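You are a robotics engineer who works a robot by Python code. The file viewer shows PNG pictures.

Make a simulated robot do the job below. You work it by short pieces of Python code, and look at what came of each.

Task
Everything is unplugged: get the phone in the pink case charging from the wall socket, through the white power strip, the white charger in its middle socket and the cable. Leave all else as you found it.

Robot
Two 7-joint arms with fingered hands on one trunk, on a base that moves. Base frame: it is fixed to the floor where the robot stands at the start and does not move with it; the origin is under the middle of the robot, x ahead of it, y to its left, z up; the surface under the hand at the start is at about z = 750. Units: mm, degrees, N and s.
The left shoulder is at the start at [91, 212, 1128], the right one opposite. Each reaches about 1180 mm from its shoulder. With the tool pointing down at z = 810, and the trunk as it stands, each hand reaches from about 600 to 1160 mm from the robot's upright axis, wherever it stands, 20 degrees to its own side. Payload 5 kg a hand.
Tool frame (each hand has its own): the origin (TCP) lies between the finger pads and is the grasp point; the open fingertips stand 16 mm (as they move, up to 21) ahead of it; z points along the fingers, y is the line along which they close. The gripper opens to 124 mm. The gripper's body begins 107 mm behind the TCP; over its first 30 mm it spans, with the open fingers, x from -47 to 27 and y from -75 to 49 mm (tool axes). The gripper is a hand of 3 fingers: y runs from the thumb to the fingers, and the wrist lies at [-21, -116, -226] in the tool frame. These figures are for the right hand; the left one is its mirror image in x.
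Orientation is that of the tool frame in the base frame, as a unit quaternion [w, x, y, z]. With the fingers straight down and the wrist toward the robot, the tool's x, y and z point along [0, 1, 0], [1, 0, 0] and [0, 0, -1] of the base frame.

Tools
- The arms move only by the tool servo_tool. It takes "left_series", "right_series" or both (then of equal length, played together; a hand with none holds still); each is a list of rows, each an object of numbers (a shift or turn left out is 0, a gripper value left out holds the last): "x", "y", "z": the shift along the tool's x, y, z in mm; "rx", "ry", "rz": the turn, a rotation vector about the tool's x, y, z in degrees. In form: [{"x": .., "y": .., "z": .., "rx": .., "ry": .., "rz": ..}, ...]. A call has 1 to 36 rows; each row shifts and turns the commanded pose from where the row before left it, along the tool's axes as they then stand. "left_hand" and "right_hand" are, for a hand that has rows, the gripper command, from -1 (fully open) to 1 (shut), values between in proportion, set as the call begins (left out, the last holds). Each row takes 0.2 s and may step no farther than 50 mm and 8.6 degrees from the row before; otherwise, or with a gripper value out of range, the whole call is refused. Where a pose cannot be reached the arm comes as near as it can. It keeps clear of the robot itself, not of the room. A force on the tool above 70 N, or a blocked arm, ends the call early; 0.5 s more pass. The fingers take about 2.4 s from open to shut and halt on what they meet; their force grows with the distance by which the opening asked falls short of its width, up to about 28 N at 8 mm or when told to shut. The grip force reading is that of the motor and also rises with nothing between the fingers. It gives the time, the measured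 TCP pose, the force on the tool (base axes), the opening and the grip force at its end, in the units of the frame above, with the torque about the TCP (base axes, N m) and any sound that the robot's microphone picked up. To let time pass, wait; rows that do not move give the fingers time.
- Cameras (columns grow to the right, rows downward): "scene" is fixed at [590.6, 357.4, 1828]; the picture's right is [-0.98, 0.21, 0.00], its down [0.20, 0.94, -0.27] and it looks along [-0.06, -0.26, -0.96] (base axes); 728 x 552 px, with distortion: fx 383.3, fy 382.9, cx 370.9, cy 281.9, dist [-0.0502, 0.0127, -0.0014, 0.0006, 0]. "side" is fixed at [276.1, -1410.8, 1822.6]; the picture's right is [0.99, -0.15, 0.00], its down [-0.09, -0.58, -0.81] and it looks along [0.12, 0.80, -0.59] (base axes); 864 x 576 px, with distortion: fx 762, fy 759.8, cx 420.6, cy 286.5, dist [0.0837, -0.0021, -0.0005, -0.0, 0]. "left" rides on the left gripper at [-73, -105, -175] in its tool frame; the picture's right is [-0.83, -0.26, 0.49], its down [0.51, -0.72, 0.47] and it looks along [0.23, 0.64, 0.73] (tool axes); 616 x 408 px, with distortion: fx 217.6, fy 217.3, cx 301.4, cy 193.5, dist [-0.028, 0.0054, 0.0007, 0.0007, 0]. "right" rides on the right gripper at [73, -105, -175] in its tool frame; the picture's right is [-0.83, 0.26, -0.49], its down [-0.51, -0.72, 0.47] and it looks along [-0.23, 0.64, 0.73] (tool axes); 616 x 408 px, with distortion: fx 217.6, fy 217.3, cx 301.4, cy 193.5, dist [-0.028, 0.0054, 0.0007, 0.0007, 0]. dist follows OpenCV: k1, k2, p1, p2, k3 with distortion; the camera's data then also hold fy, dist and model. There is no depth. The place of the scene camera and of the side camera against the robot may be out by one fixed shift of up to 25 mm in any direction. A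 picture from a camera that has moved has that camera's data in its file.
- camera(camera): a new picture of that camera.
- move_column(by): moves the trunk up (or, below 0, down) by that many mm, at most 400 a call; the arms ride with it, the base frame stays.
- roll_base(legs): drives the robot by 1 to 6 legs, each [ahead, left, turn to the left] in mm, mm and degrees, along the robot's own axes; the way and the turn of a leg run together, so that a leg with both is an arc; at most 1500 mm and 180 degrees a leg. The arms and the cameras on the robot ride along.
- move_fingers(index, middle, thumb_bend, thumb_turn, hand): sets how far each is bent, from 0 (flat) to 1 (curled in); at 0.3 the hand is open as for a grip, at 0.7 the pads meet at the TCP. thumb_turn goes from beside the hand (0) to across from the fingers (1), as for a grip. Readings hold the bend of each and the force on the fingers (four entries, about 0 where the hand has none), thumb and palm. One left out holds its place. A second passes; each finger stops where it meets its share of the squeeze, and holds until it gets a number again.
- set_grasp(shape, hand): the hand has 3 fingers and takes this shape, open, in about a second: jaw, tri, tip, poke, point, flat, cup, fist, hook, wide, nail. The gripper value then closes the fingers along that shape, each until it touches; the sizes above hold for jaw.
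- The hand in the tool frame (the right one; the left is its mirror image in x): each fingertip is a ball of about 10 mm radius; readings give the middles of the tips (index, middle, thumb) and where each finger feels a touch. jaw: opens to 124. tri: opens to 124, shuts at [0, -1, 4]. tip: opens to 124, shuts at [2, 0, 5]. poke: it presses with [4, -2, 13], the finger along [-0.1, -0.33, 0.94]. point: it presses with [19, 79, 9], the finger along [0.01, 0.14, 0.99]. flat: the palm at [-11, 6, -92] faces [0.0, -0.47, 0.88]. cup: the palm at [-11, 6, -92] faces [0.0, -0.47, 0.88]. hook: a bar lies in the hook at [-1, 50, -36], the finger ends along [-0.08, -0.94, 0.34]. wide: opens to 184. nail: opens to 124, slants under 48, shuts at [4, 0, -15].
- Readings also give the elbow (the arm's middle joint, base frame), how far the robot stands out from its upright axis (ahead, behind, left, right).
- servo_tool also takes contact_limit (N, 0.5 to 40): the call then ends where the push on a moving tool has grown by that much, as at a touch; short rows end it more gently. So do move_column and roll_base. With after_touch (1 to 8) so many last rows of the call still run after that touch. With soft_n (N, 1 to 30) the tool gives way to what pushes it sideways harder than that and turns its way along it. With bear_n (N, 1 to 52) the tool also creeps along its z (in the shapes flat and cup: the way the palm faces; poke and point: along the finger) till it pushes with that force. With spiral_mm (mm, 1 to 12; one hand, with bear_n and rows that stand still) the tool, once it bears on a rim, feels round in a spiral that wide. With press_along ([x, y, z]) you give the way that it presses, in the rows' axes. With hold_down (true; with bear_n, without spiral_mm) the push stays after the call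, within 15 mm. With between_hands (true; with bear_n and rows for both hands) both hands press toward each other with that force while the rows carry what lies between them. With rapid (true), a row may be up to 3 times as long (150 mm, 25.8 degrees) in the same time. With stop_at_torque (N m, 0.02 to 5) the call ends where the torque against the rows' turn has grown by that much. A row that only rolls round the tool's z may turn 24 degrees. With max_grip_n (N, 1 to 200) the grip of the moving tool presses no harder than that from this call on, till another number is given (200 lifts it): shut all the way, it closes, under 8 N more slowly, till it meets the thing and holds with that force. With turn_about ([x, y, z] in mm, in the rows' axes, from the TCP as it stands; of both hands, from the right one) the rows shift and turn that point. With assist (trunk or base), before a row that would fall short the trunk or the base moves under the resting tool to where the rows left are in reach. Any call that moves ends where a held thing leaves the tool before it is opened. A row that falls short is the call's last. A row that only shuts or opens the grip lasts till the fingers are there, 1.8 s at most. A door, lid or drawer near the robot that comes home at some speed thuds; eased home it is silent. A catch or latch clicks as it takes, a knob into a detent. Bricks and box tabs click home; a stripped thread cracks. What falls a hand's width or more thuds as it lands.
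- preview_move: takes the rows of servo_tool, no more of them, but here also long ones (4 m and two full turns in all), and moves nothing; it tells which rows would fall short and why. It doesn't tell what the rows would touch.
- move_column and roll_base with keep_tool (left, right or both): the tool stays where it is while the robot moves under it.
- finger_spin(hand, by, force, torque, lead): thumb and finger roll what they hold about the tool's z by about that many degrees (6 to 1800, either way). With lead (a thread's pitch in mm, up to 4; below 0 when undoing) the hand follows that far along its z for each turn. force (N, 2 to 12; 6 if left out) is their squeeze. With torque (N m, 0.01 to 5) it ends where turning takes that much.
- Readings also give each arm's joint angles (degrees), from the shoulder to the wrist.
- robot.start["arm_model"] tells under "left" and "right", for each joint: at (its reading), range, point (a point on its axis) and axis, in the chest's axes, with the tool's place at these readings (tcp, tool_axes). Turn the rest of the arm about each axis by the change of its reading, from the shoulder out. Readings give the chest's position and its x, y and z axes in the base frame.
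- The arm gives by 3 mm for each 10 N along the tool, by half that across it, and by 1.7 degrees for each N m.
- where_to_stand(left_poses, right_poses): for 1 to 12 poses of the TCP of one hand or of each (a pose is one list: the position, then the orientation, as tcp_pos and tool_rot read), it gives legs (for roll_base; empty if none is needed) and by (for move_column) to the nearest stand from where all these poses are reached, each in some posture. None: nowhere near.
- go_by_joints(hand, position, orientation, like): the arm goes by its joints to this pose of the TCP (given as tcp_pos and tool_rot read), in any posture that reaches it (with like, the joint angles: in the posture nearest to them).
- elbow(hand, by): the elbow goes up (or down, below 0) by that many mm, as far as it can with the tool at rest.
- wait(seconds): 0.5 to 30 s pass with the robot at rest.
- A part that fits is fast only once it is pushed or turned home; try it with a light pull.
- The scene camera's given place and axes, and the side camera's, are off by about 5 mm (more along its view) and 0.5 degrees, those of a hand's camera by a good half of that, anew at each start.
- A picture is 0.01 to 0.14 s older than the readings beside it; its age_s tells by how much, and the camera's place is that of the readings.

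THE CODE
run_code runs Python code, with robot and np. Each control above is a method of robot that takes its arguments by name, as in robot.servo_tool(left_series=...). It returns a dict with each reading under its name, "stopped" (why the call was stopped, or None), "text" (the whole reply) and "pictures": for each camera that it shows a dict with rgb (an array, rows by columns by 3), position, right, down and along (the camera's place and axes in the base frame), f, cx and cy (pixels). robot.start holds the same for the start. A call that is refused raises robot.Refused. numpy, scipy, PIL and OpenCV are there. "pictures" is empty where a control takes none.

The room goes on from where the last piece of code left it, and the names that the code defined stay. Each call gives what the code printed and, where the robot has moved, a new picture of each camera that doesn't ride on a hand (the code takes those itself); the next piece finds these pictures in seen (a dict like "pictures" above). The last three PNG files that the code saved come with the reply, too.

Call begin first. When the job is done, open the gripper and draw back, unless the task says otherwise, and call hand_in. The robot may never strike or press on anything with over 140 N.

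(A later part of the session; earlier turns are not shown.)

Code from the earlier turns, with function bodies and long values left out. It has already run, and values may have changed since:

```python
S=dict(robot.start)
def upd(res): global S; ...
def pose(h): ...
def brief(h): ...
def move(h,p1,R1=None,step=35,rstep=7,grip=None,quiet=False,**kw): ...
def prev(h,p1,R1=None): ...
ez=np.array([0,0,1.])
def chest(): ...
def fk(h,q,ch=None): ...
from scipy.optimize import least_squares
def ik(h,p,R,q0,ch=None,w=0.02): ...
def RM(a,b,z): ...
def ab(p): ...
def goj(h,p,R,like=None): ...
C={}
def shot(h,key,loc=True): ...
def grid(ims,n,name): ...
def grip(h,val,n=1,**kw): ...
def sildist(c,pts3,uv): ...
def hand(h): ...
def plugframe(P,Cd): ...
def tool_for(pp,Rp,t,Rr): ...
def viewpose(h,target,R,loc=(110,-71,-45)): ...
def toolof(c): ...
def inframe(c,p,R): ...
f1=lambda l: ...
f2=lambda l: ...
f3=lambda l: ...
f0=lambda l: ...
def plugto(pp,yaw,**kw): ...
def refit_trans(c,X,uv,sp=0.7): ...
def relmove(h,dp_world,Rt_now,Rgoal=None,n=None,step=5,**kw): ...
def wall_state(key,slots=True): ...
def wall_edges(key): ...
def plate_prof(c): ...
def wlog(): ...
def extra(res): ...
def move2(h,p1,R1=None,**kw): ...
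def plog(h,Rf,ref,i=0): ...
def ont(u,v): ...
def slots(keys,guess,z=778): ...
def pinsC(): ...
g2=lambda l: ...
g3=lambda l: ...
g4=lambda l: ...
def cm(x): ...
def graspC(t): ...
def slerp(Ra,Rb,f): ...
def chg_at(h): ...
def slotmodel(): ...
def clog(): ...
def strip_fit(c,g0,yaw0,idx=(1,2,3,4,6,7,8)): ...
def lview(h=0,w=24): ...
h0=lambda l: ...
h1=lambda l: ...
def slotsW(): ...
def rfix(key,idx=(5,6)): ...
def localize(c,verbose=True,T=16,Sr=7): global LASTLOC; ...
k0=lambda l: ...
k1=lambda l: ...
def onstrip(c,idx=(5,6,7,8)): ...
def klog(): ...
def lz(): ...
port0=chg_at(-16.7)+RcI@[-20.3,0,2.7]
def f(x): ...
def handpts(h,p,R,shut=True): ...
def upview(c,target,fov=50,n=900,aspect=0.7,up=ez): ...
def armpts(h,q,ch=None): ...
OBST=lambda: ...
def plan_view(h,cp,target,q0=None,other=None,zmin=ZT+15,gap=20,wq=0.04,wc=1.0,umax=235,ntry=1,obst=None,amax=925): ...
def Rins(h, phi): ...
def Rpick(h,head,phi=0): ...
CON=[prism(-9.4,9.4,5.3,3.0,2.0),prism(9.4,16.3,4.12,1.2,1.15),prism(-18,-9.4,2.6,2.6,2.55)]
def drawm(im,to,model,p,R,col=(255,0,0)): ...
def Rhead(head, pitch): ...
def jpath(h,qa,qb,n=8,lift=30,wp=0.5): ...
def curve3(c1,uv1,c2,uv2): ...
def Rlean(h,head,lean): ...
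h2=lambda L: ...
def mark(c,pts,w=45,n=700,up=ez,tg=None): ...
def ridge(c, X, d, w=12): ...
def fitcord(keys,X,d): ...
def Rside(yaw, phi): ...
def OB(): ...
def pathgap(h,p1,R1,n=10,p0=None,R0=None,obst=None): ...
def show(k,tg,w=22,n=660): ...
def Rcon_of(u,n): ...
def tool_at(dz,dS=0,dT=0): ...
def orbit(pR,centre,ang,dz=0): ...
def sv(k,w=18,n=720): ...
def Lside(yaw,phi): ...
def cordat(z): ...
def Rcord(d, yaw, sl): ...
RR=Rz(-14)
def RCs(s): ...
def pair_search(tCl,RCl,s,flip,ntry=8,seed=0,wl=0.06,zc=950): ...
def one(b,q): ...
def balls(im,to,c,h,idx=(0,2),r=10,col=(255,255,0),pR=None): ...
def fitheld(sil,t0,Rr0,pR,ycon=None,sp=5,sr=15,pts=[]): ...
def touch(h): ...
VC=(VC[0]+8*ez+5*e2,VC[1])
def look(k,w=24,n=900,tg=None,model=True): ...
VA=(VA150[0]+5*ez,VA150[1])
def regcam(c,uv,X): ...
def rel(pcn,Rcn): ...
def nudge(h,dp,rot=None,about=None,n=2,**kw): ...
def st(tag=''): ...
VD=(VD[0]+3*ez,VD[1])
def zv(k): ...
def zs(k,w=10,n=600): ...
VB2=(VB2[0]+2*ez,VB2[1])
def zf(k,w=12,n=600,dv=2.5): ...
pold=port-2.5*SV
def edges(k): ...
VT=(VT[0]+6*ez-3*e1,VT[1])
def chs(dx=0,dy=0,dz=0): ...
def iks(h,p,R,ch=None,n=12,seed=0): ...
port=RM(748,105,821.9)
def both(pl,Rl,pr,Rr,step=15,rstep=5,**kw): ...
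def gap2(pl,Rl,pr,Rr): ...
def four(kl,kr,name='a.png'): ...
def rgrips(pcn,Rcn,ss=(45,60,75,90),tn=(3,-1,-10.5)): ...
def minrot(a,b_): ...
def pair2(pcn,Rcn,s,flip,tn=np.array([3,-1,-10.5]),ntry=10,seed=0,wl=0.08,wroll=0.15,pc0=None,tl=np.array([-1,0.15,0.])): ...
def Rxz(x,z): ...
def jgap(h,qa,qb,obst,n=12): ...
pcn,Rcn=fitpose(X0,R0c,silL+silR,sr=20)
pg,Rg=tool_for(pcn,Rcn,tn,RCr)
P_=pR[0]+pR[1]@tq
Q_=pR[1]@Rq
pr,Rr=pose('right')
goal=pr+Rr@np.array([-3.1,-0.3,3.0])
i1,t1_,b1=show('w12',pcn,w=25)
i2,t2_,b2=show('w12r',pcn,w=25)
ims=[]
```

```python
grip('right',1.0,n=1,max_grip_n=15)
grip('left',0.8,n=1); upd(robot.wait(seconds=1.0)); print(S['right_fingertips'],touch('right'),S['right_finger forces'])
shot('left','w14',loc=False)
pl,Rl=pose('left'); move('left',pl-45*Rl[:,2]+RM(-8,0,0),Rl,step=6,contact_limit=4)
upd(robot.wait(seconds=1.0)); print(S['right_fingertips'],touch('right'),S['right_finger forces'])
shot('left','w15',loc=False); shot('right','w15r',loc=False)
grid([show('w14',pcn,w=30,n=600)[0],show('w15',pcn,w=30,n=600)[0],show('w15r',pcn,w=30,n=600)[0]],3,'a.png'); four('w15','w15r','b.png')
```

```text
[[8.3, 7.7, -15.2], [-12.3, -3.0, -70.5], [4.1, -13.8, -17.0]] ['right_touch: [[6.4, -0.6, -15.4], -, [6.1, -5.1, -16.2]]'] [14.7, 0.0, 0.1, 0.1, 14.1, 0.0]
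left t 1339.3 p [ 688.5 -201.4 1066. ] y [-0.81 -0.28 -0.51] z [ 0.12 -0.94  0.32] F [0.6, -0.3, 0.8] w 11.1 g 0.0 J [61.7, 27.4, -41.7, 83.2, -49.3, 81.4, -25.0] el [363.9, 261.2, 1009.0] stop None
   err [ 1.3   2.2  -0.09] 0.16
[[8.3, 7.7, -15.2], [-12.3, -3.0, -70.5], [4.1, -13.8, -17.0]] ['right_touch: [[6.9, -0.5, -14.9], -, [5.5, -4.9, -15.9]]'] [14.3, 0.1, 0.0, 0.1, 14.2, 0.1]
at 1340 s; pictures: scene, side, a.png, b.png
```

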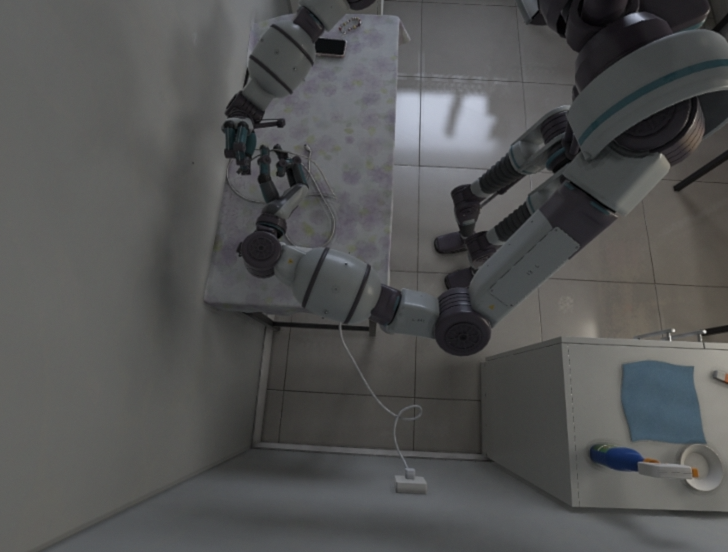

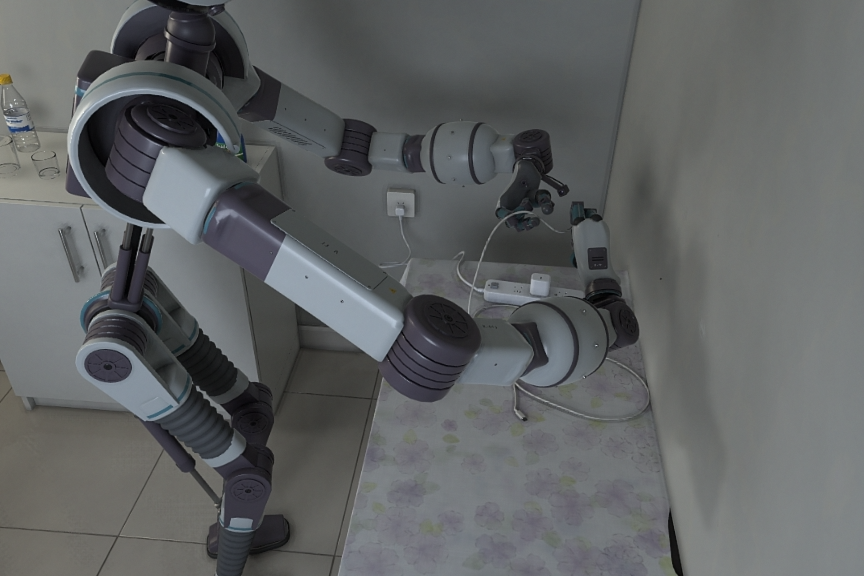

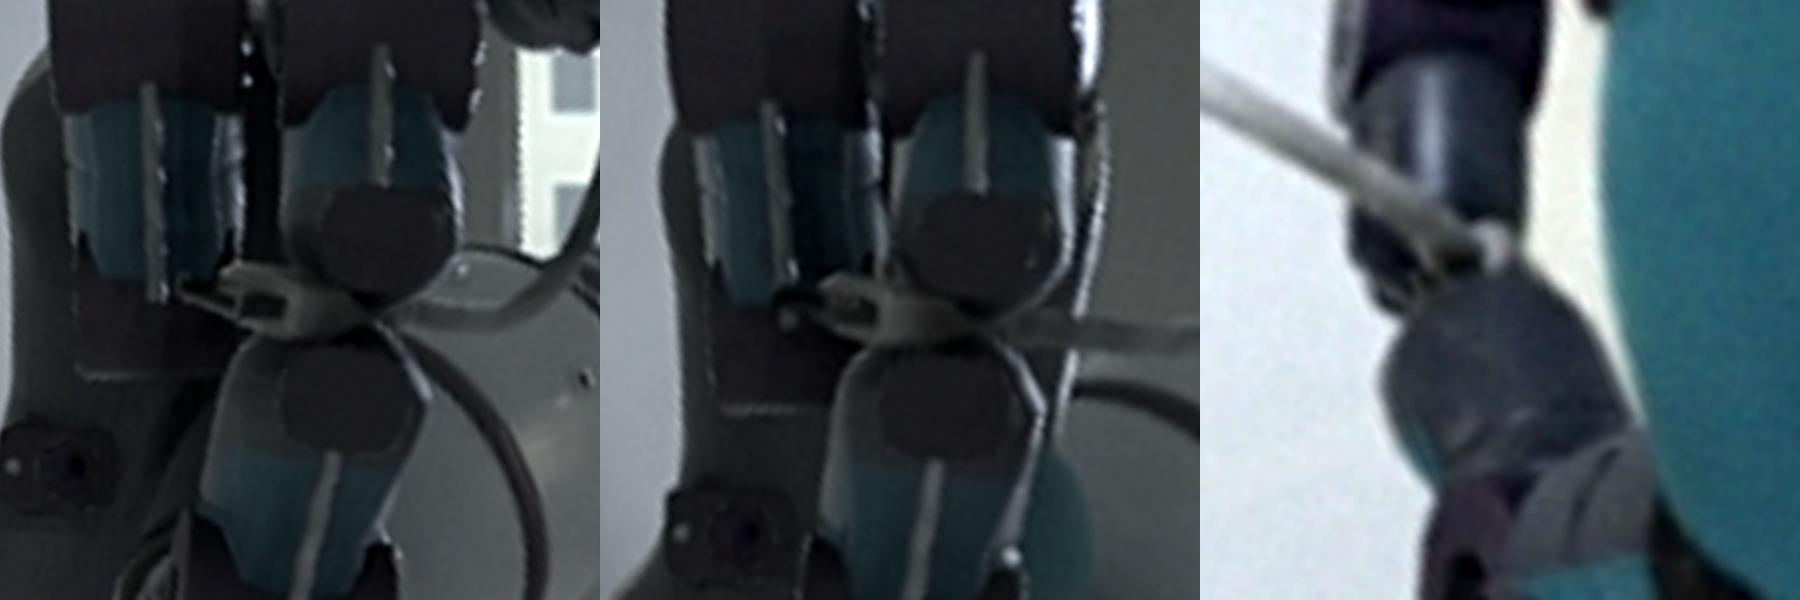

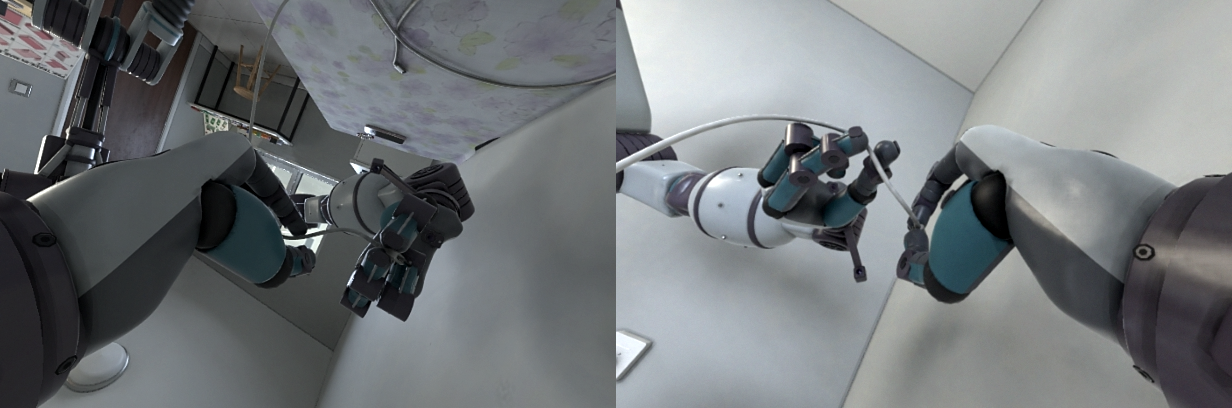

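```python
pl,Rl=pose('left'); move('left',pl+RM(-5,60,-25),Rl,step=6,contact_limit=4)
upd(robot.wait(seconds=1.0)); print(S['right_fingertips'],touch('right'),S['right_finger forces'])
shot('left','w16',loc=False); shot('right','w16r',loc=False)
grid([show('w16',pcn,w=30,n=600)[0],show('w16r',pcn,w=30,n=600)[0]],2,'a.png'); four('w16','w16r','b.png')
```

```text
left t 1343.5 p [ 697.2 -143.6 1039.7] y [-0.81 -0.27 -0.51] z [ 0.12 -0.94  0.32] F [1.5, -0.4, 0.4] w 11.3 g 0.1 J [60.6, 30.2, -40.2, 79.2, -47.5, 86.6, -29.2] el [348.7, 285.0, 1013.1] stop None
   err [-1.06 -1.33 -1.1 ] 0.26
[[8.3, 7.7, -15.2], [-12.3, -3.0, -70.5], [4.1, -13.8, -17.0]] ['right_touch: [[5.5, -0.6, -15.1], -, [6.7, -4.8, -15.7]]'] [14.5, 0.1, 0.0, 0.0, 14.2, 0.1]
at 1345 s; pictures: scene, side, a.png, b.png
```

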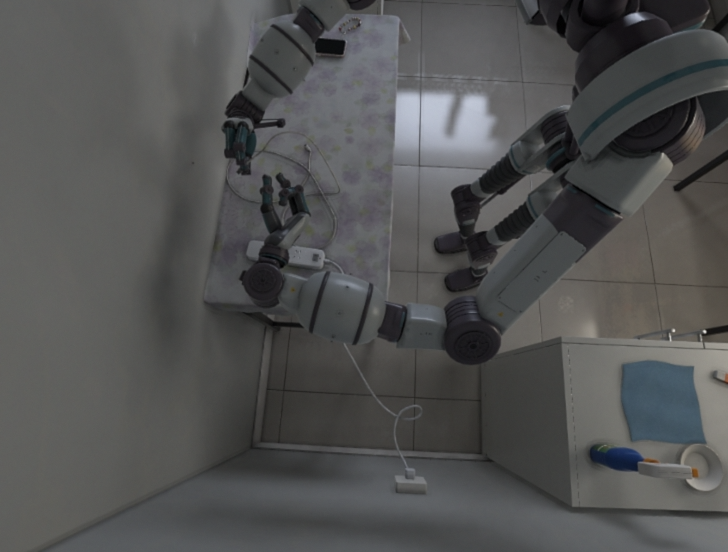

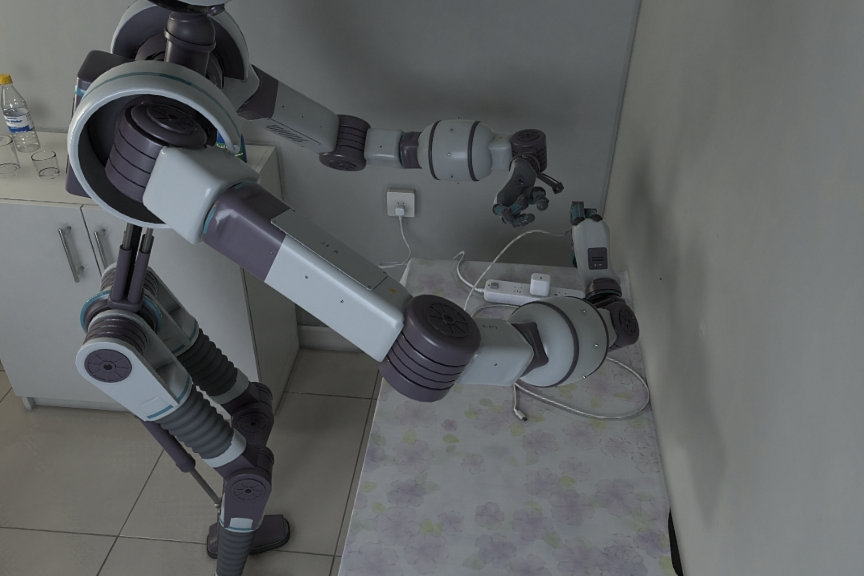

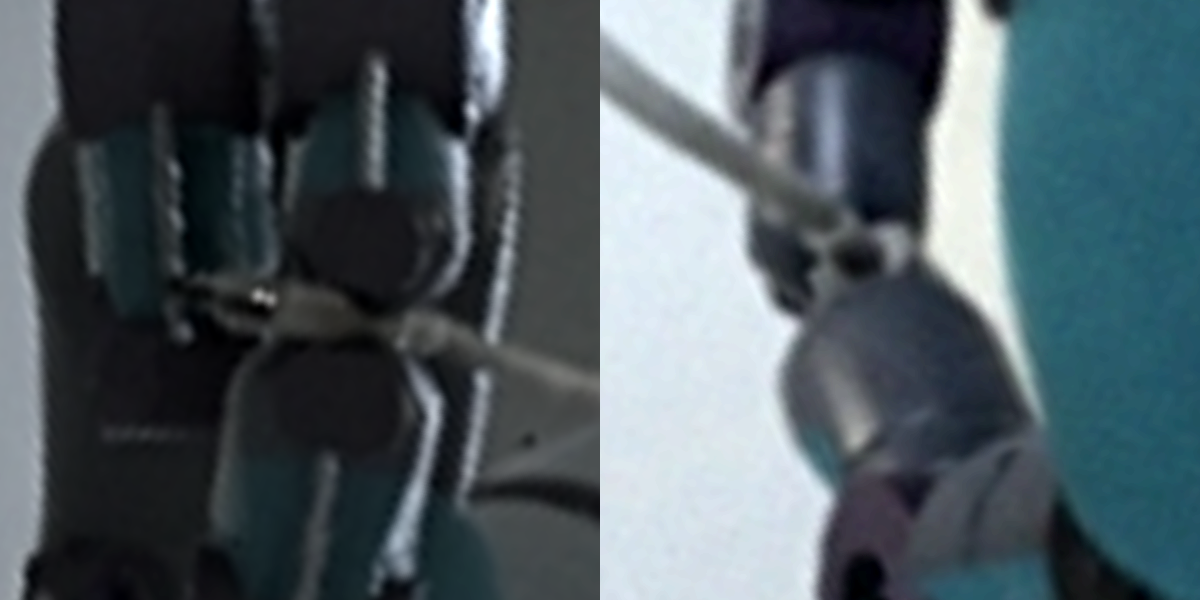

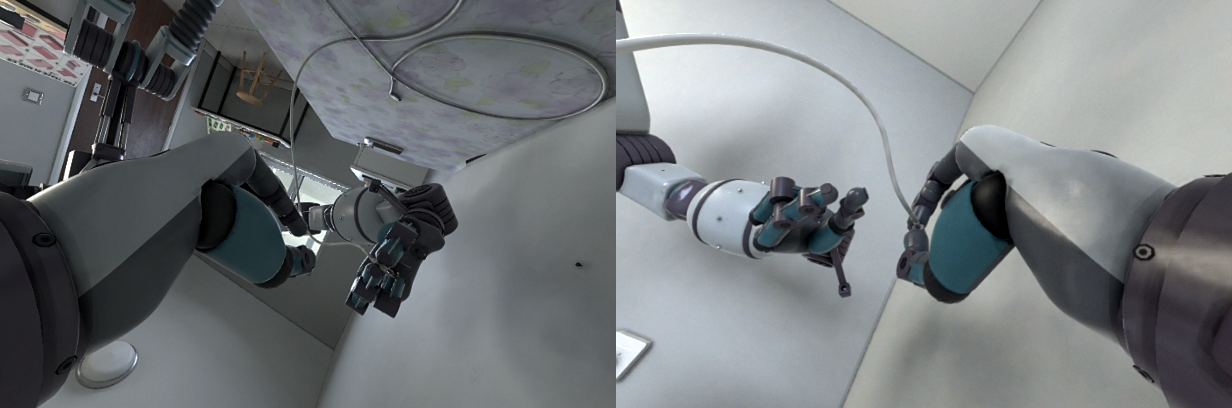

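```python
pl,Rl=pose('left'); move('left',RM(660,200,1080),Rl,step=25)
strand=np.array([RM(*x) for x in [(770,-20,1030),(730,-40,1030),(690,-50,1020),(650,-50,980),(620,-40,930),(600,-30,870),(590,-20,800)]])
OBs=(np.vstack([OBST()[0],strand]),np.r_[OBST()[1],[25]*len(strand)])
pN,RN=RM(700,230,1000),Lside(0,60)
qN,e=ik('left',pN,RN,[40,35,-25,95,100,-45,6]); print(qN,e)
g_=jgap('left',np.array(S['left_joint angles']),qN,OBs)
if g_[0]>30 and g_[1]>820 and g_[2]<915: goj('left',pN,RN,like=qN)
print(touch('right'))
```

```text
left t 1346.7 p [ 688.3   34.9 1082.1] y [-0.81 -0.27 -0.51] z [ 0.12 -0.94  0.31] F [-0.2, 0.0, 0.6] w 11.3 g 0.0 J [59.9, 42.2, -33.8, 77.4, -39.8, 98.7, -30.0] el [308.3, 370.3, 1052.1] stop None
   err [-0.48  0.51  2.1 ] 0.16
[ 48.61  44.83 -23.95  91.28 101.93 -56.53  15.02] 0.0018634110120844768
joint path gap 181 zmin 954 amax 887
left t 1351.6 p [734.9  55.  999.6] y [ 0.97 -0.25 -0.  ] z [-0.21 -0.84 -0.5 ] F [0.2, 0.8, -0.1] w 11.2 g 0.1 J [48.3, 44.0, -22.9, 90.9, 101.2, -57.6, 14.9] el [248.6, 386.3, 1020.1] stop None
['right_touch: [[5.7, 0.4, -14.7], -, [6.3, -4.8, -15.9]]']
at 1352 s; pictures: scene, side
```

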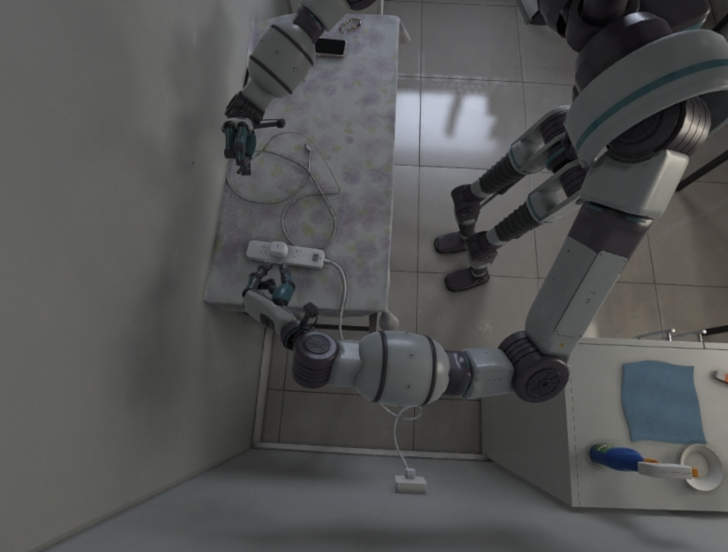

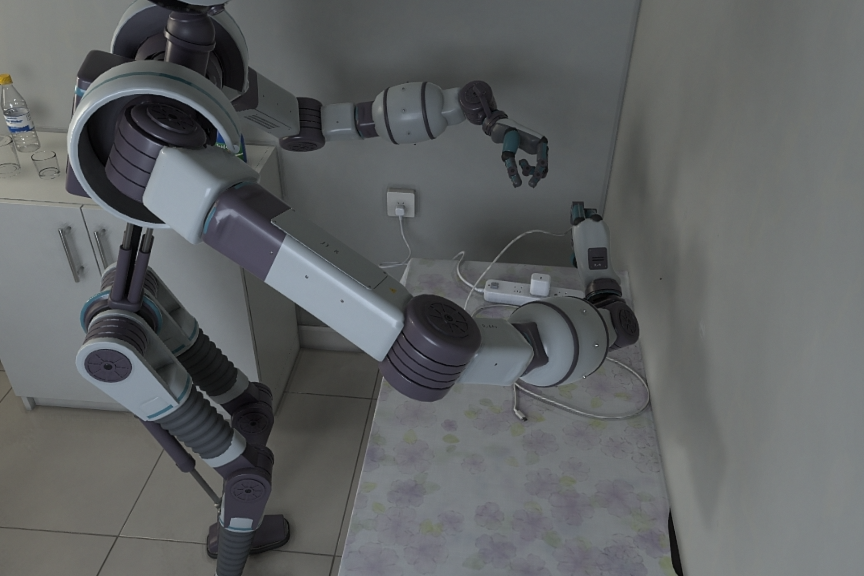

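```python
pr,Rr=pose('right'); RT=Rside(-6,55); pT=RM(760,40,960)
prev('right',pT,RT); pathgap('right',pT,RT)
move2('right',pr+(pT-pr)*0.5,slerp(Rr,RT,0.5),step=8,rstep=3); print(S['right_fingertips'],touch('right'),S['right_finger forces'])
shot('left','x1',loc=False); shot('right','x1r',loc=False); four('x1','x1r')
```

```text
every row is in reach
right fingertips at the last pose, as now bent (base frame): [[752.0, -155.0, 975.0], [722.0, -205.0, 991.0], [731.0, -152.0, 973.0]]
path gap 113 zmin 903 amax 887 rot 99
right t 1355.5 p [ 760.1 -164.7  996.2] y [ 0.72 -0.    0.7 ] z [ 0.33  0.88 -0.34] F [-0.4, -0.3, 0.5] w 0.2 g 15.0 J [64.1, 45.8, -69.5, 97.9, 69.6, 18.1, 28.4] el [309.8, -681.9, 1070.0] stop None
   err [ 0.1  -0.78 -0.05]
[[8.3, 7.7, -15.2], [-12.3, -3.0, -70.5], [5.3, -13.1, -17.1]] ['right_touch: [[6.2, 0.1, -15.1], -, [6.1, -5.2, -16.0]]'] [14.3, 0.0, 0.1, 0.1, 14.1, 0.0]
at 1356 s; pictures: scene, side, a.png
```

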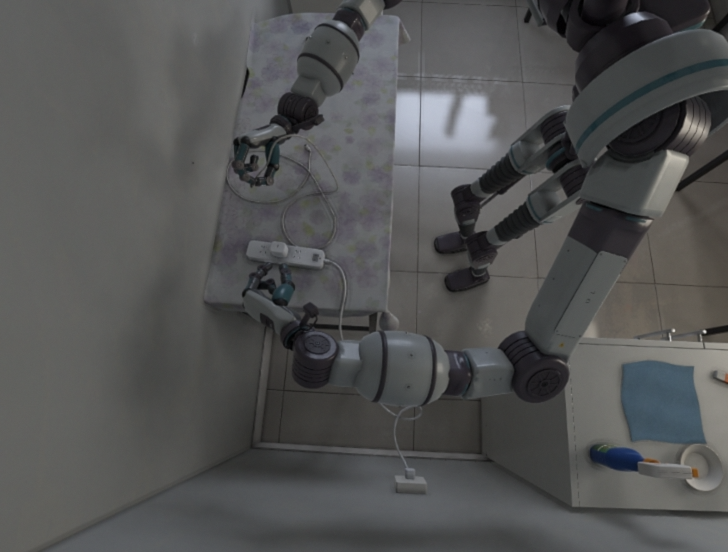

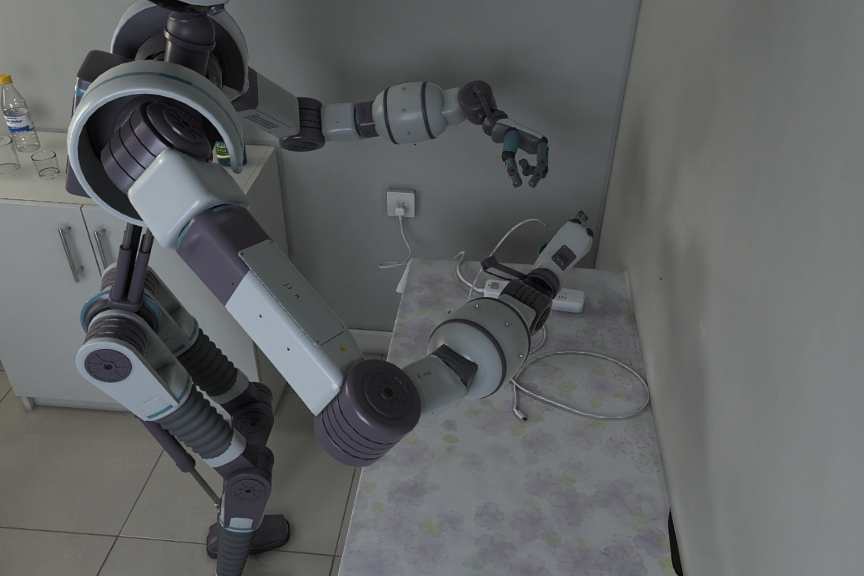

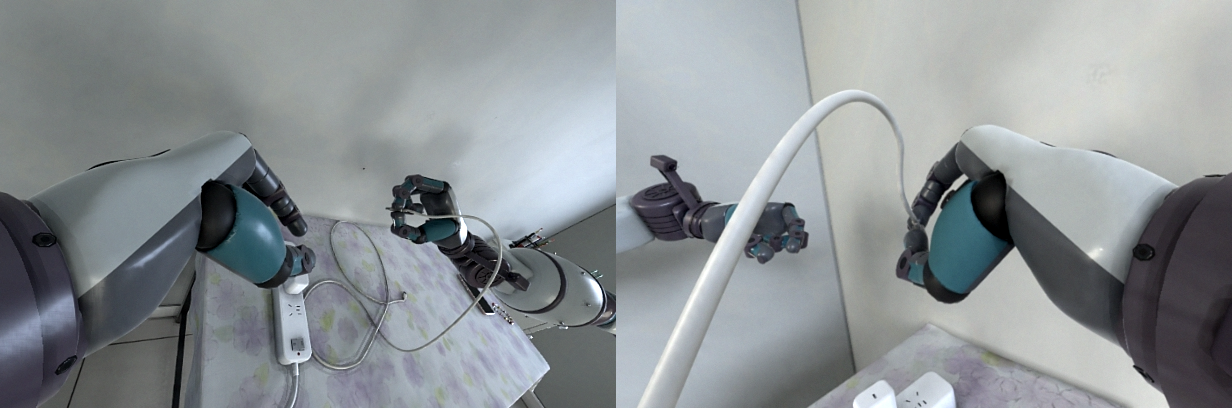

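```python
move2('right',RM(760,30,930),RT,step=8,rstep=3); print(S['right_fingertips'],touch('right'),S['right_finger forces'])
upd(robot.wait(seconds=1.0))
shot('left','x2',loc=False); shot('right','x2r',loc=False); four('x2','x2r')
pr,Rr=pose('right'); X0=pr+Rr@np.array([0,-2,-10.])
grid([show('x2',X0,w=35)[0],show('x2r',X0,w=35)[0]],2,'b.png')
```

```text
right t 1361.8 p [ 746.1 -155.8  932.3] y [ 0.94 -0.34  0.  ] z [ 0.28  0.77 -0.57] F [0.3, -0.6, 0.3] w 0.2 g 15.0 J [120.5, 30.3, -142.6, 109.3, 164.0, 43.2, 18.2] el [468.9, -583.7, 1371.9] stop None
   err [ 1.42 -1.05  2.3 ]
[[8.3, 7.7, -15.2], [-12.3, -3.0, -70.5], [5.3, -13.1, -17.1]] ['right_touch: [[6.3, 0.1, -13.5], -, [6.6, -5.0, -16.3]]'] [14.2, 0.0, 0.0, 0.1, 14.0, 0.0]
at 1363 s; pictures: scene, side, a.png, b.png
```

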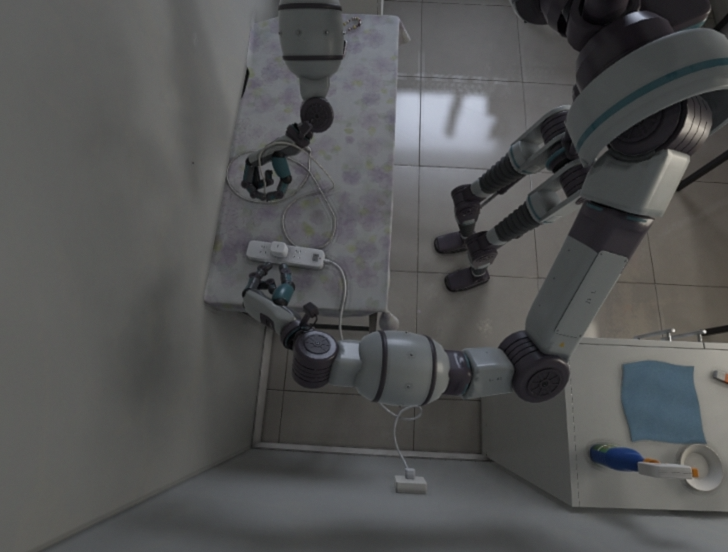

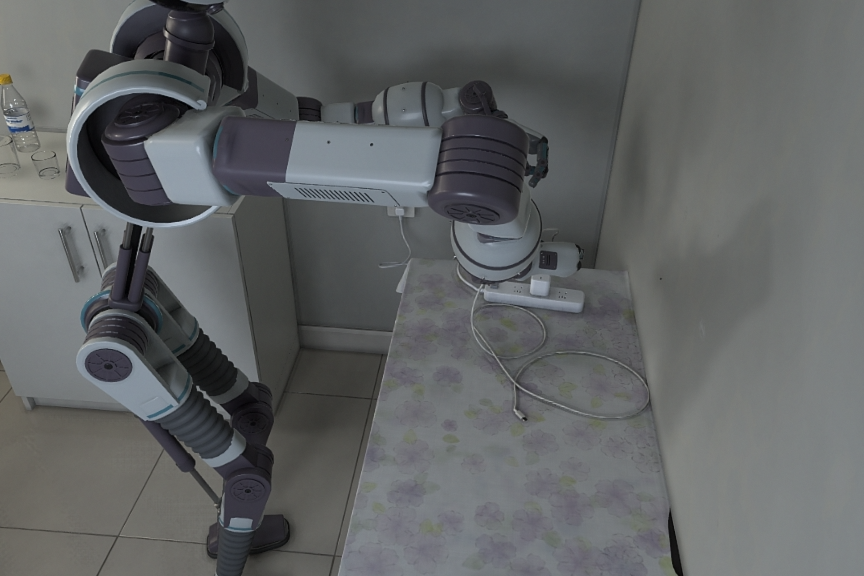

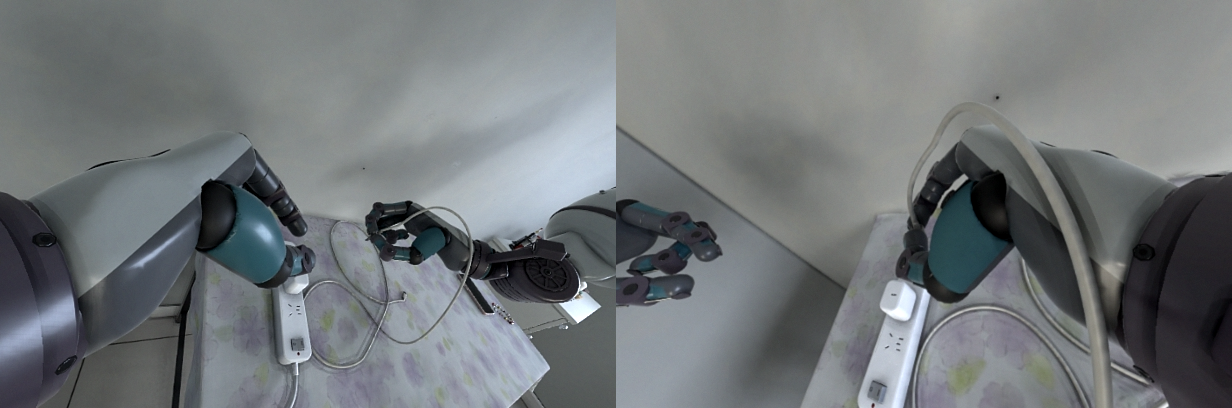

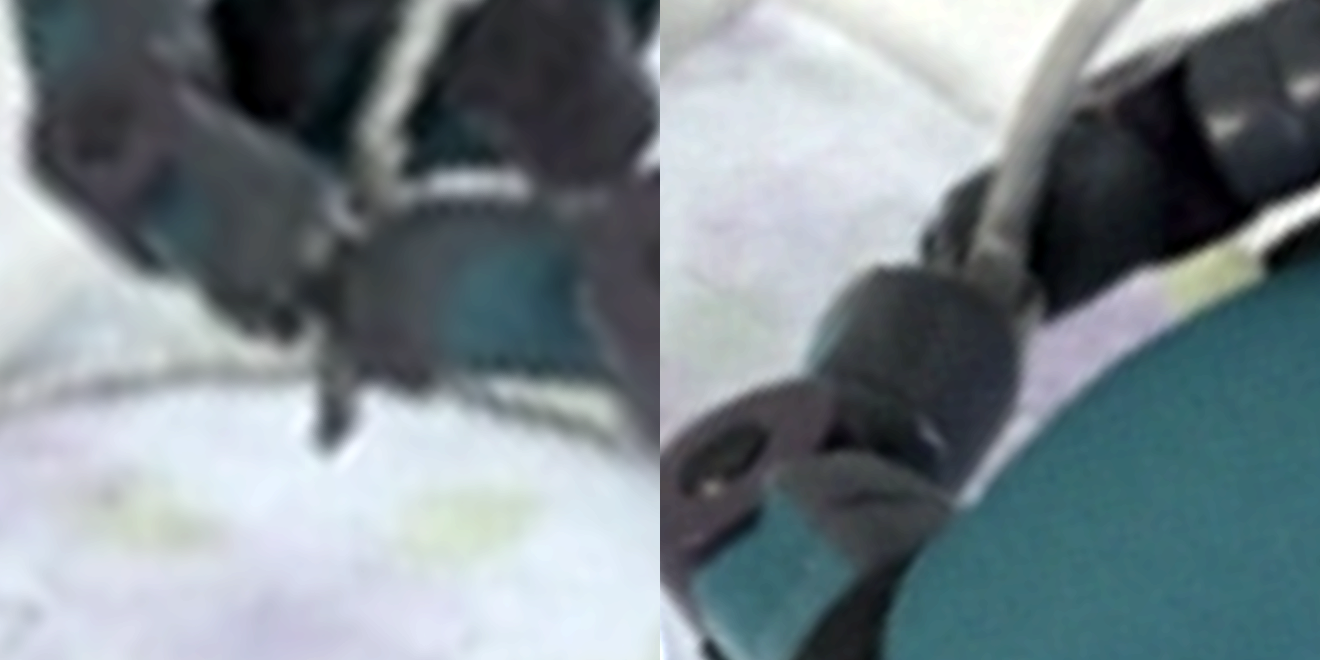

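```python
qa,e=ik('right',RM(770,10,990),slerp(Rg,RT,0.42),[66,45,-70,92,55,25,35]); print(qa,e)
qb,e=ik('right',RM(760,40,930),RT,[60,35,-47,105,50,-50,70]); print(qb,e)
move2('right',RM(770,10,990),slerp(Rg,RT,0.42),step=8,rstep=3); print(touch('right'))
z_=S['right_elbow'][2]
if z_>1100:
    upd(robot.elbow(hand='right',by=float(1040-z_))); brief('right')
print(touch('right'))
```

```text
[ 65.59  46.84 -73.63  94.72  54.04  26.94  39.94] 0.0013946372846421167
[ 41.8   27.85 -35.92 109.01  19.01 -48.34  86.74] 0.00706346887502261
right t 1367.9 p [ 749.9 -178.2  990.6] y [0.62 0.04 0.78] z [ 0.32  0.9  -0.3 ] F [0.3, 0.2, -0.9] w 0.2 g 15.2 J [100.7, 42.6, -124.3, 94.5, 88.2, 53.1, 26.2] el [413.9, -662.4, 1238.8] stop None
   err [ 0.35 -1.62  0.6 ]
['right_touch: [[7.0, -0.4, -14.5], -, [5.8, -5.3, -16.0]]']
right t 1370.5 p [ 750.1 -178.3  990.6] y [0.63 0.04 0.78] z [ 0.32  0.9  -0.3 ] F [-0.4, 0.3, 0.5] w 0.2 g 14.8 J [59.1, 44.9, -63.7, 94.8, 42.0, 23.1, 48.0] el [294.4, -676.8, 1046.6] stop None
['right_touch: [[7.3, -0.6, -14.5], -, [7.7, -5.2, -16.2]]']
at 1371 s; pictures: scene, side
```

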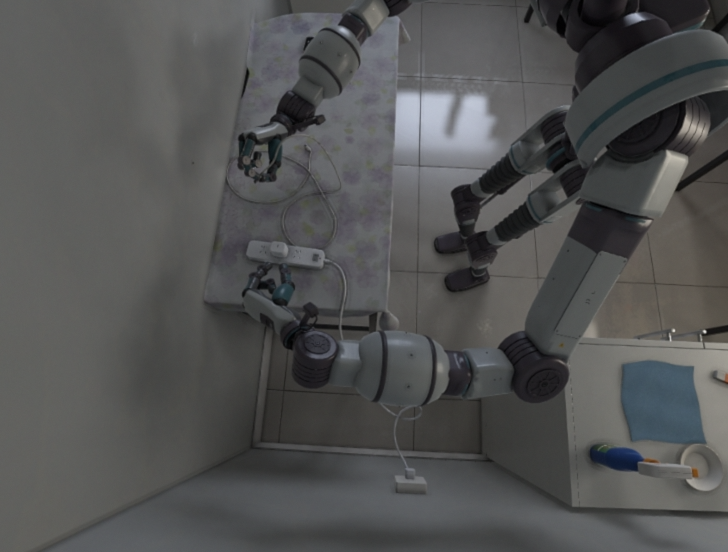

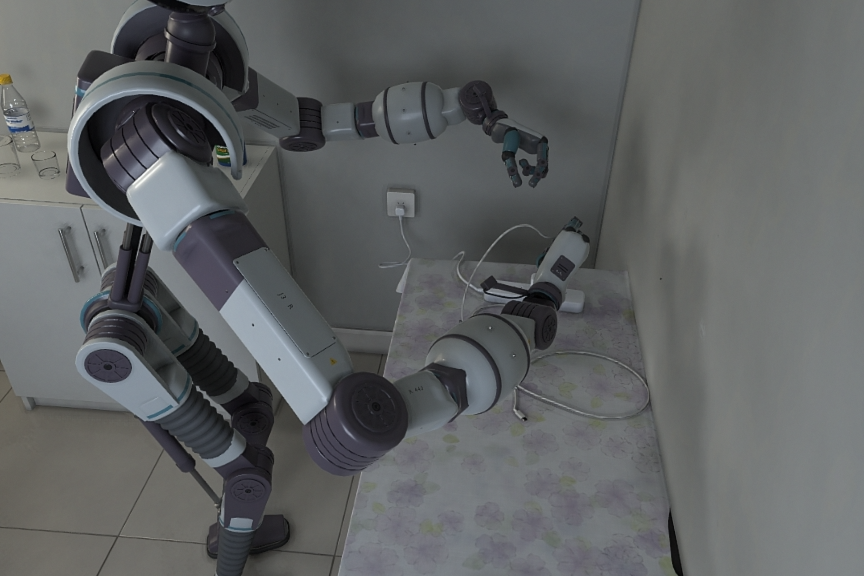

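```python
def wriststep(h,j6,pt,j5=None,j7=None):
    q0=np.array(S[h+'_joint angles'],float); ch=chest(); qt=q0.copy(); qt[5]=j6
    if j5 is not None: qt[4]=j5
    if j7 is not None: qt[6]=j7
    s=least_squares(lambda x: np.r_[0.3*(fk(h,np.r_[x,qt[4:]],ch)[0]-pt),(x-q0[:4])*[1,1,2,1]],q0[:4]); qt[:4]=s.x
    pa,Ra=fk(h,q0,ch)[:2]; pb,Rb=fk(h,qt,ch)[:2]; p,R=pose(h)
    move(h,p+pb-pa,Rb@Ra.T@R,step=8,rstep=3,quiet=True); print('aim',qt.round(0),'got',np.round(S[h+'_joint angles']),ab(pose(h)[0]).round(0))
for j6 in (12,2,-8,-18):
    wriststep('right',j6,RM(765,10,975))
    if abs(S['right_joint angles'][4]-42)>45: break
print(touch('right'))
```

```text
aim [ 60.  46. -63.  98.  42.  12.  48.] got [ 61.  46. -64.  97.  43.  12.  48.] [771.  12. 971.]
aim [ 62.  47. -64. 101.  43.   2.  48.] got [ 62.  47. -64. 101.  43.   2.  47.] [770.  15. 972.]
aim [ 64.  48. -64. 103.  43.  -8.  47.] got [ 64.  48. -64. 103.  44.  -8.  47.] [768.  12. 971.]
aim [ 66.  47. -63. 105.  44. -18.  47.] got [ 67.  48. -64. 105.  42. -18.  49.] [768.  13. 973.]
['right_touch: [[6.9, -0.1, -15.3], -, [6.0, -4.7, -16.0]]']
at 1376 s; pictures: scene, side
```

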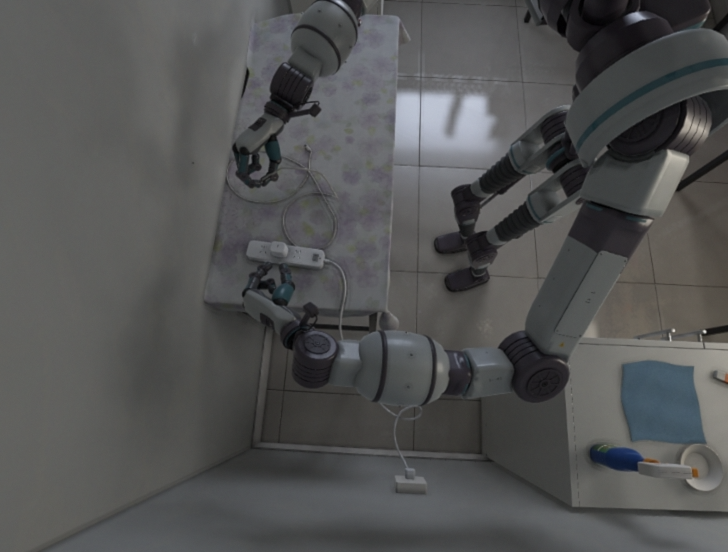

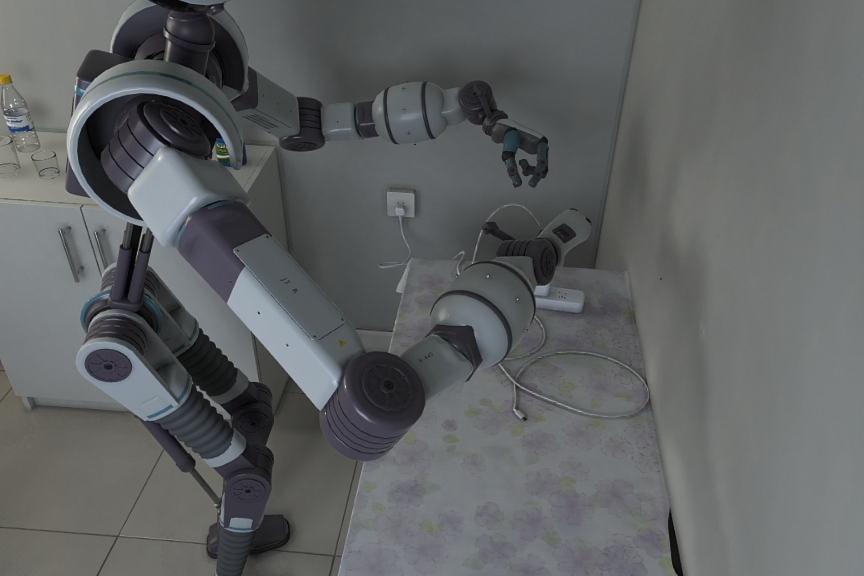

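```python
move2('right',RM(755,75,900),RT,step=8,rstep=3); print(S['right_fingertips'],touch('right'),S['right_finger forces'])
upd(robot.wait(seconds=0.5))
shot('left','x3',loc=False); shot('right','x3r',loc=False); four('x3','x3r')
for nm in ('VA','VB2','VC','VD','VT'):
    v=globals()[nm]; P_,r_=handpts('left',v[0],v[1]); print(nm,'tcp',ab(v[0]).round(),'cam',ab(P_[10]).round(),np.round(v[2]))
```

```text
right t 1379.4 p [ 750.2 -110.4  899.6] y [ 0.94 -0.34 -0.  ] z [ 0.28  0.77 -0.58] F [-0.3, -0.6, 0.3] w 0.2 g 14.9 J [41.1, 23.3, -37.1, 105.3, 14.7, -47.0, 86.5] el [241.9, -531.1, 912.8] stop None
   err [-0.52 -0.52 -0.4 ]
[[8.3, 7.7, -15.2], [-12.3, -3.0, -70.5], [5.4, -13.3, -16.3]] ['right_touch: [[7.2, 0.4, -15.6], -, [6.2, -5.8, -15.8]]'] [13.9, 0.0, 0.0, 0.0, 13.6, 0.0]
Traceback (most recent call last):
  File "code339", line 5, in <module>
    v=globals()[nm]; P_,r_=handpts('left',v[0],v[1]); print(nm,'tcp',ab(v[0]).round(),'cam',ab(P_[10]).round(),np.round(v[2]))
                                                                                                                        ~^^^
IndexError: tuple index out of range
at 1380 s; pictures: scene, side, a.png
```

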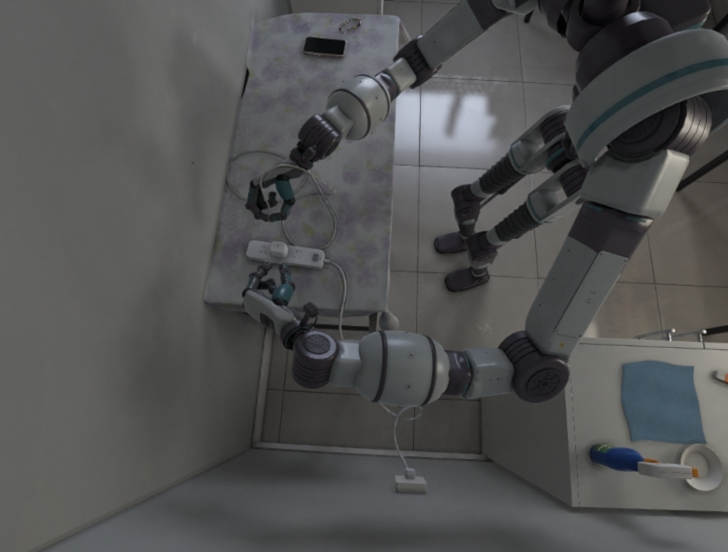

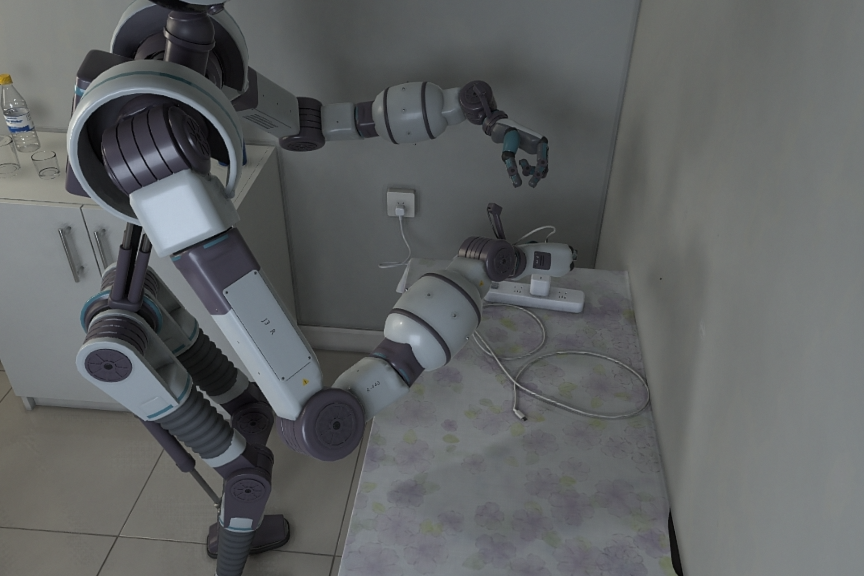

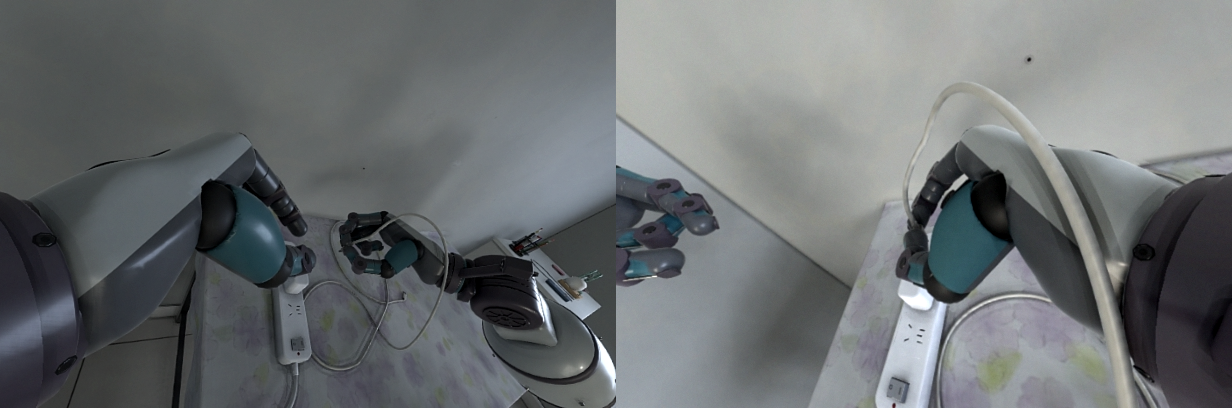

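```python
upd(robot.elbow(hand='right',by=70)); brief('right')
for nm in ('VA','VB2','VC','VD','VT'):
    v=globals()[nm]; P_,r_=handpts('left',v[0],v[1]); q,e=ik('left',v[0],v[1],S['left_joint angles']); print(nm,'tcp',ab(v[0]).round(),'cam',ab(P_[10]).round(),'zmin',(P_[:,2]-r_).min().round(),q.round(),round(e), 'z',(RR.T@v[1][:,2]).round(2),'y',(RR.T@v[1][:,1]).round(2))
print(ab(port0),ab(pold) if 'pold' in globals() else None)
for k in ['s5','s10','s15','s19','t1','t3','t6']: print(k,ab(C[k]['position']).round())
```

```text
right t 1381.1 p [ 750.6 -110.3  899.6] y [ 0.94 -0.35  0.  ] z [ 0.28  0.77 -0.58] F [0.1, 0.8, 0.1] w 0.2 g 14.8 J [52.1, 32.8, -53.8, 105.4, 10.4, -43.8, 106.8] el [292.3, -597.5, 974.5] stop None
VA tcp [893. 153. 814.] cam [728. 278. 879.] zmin 792.0 [  65.   16.  -28.   48.   97.  -64. -110.] 0 z [ 0.52 -0.3  -0.8 ] y [ 0.12 -0.9   0.42]
VB2 tcp [858. 214. 788.] cam [660. 143. 840.] zmin 766.0 [ 38.  13. -16.  81.  23. -20. -19.] 0 z [ 0.64  0.12 -0.76] y [ 0.76 -0.2   0.61]
VC tcp [872. 218. 795.] cam [671. 208. 877.] zmin 773.0 [ 58.  32. -47.  75.  59. -24. -38.] 0 z [ 0.52  0.09 -0.85] y [ 0.7  -0.61  0.37]
VD tcp [878. 212. 786.] cam [673. 200. 855.] zmin 764.0 [ 56.  31. -47.  73.  65. -16. -40.] 0 z [ 0.58  0.03 -0.81] y [ 0.7  -0.52  0.48]
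VT tcp [889. 222. 795.] cam [710. 136. 880.] zmin 773.0 [ 42.   9. -13.  77.  12. -27.   1.] 0 z [ 0.56  0.05 -0.83] y [0.83 0.06 0.56]
[741.58 127.13 820.18] [742.09 125.48 821.94]
s5 [725. 272. 878.]
s10 [660. 141. 841.]
s15 [659. 141. 841.]
s19 [660. 141. 840.]
t1 [660. 141. 840.]
t3 [660. 141. 840.]
t6 [ 557.  122. 1074.]
at 1381 s; pictures: scene, side
```

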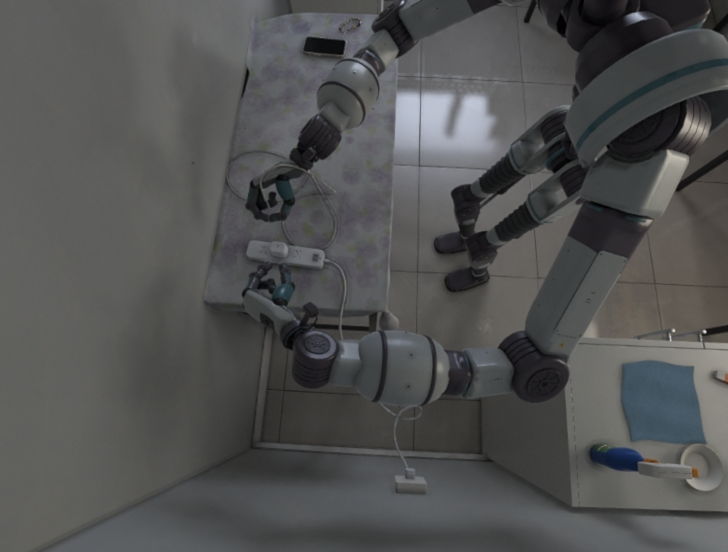

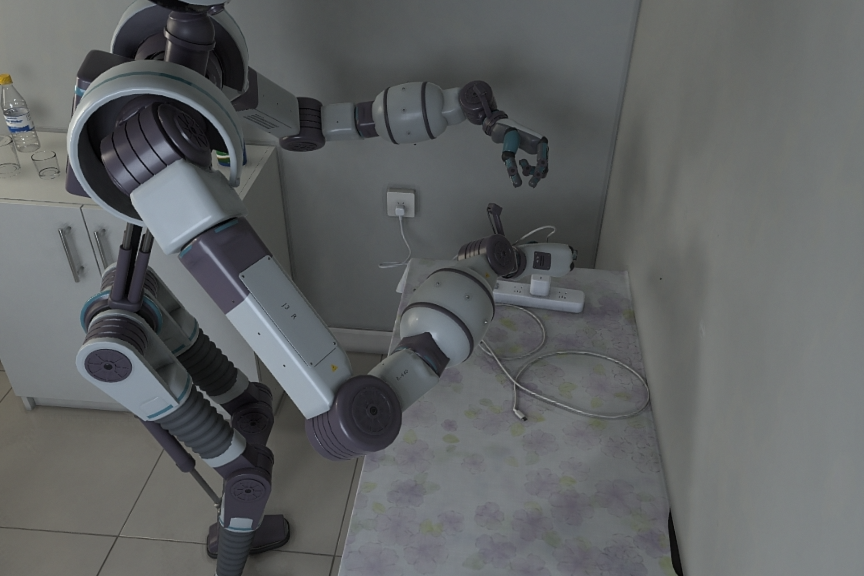

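```python
grip('left',1.0,n=1,max_grip_n=10)
SH=RM(6,-20,0)
def golook(V,key,dz=0,via=True):
    p_=V[0]+dz*ez; g_=pathgap('left',p_,V[1])
    if g_<10: print('SKIP'); return None
    move('left',p_,V[1],step=25,rstep=6,quiet=True,contact_limit=None) if False else move('left',p_,V[1],step=25,rstep=6,quiet=True)
    upd(robot.wait(seconds=0.5)); print(key,np.round(S['left_joint angles']),S['stopped'],S['left_mean force'])
    return shot('left',key,loc=False)
VA2=(VA[0]+SH,VA[1]); VC2=(VC[0]+SH,VC[1]); VB3=(VB2[0]+SH,VB2[1]); VT2=(VT[0]+SH,VT[1]); VD2=(VD[0]+SH,VD[1])
move('left',RM(820,230,950),slerp(pose('left')[1],VC2[1],0.6),quiet=True)
golook(VC2,'y1',dz=60); golook(VA2,'y2',dz=50); golook(VC2,'y3',dz=50); golook(VB3,'y4',dz=50)
pr,Rr=pose('right'); X0=pr+Rr@np.array([0,-2,-10.])
grid([show(k,X0,w=28,n=600)[0] for k in ('y2','y3','y4')]+[show(k,port,w=28,n=600)[0] for k in ('y2','y3','y4')],3,'a.png')
```

```text
path gap 85 zmin 833 amax 911 rot 35
y1 [ 58.  31. -42.  81.  52. -32. -32.] None [-0.29, 0.31, 0.51]
path gap 68 zmin 834 amax 921 rot 40
y2 [  69.   22.  -42.   55.  107.  -58. -104.] None [0.14, 0.04, 0.05]
path gap 69 zmin 823 amax 921 rot 40
y3 [ 61.  32. -48.  80.  52. -29. -29.] None [0.15, 0.59, 0.1]
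path gap 52 zmin 816 amax 911 rot 28
y4 [ 40.  16. -20.  86.  14. -24.  -6.] None [-0.06, -0.1, 0.15]
at 1395 s; pictures: scene, side, a.png
```

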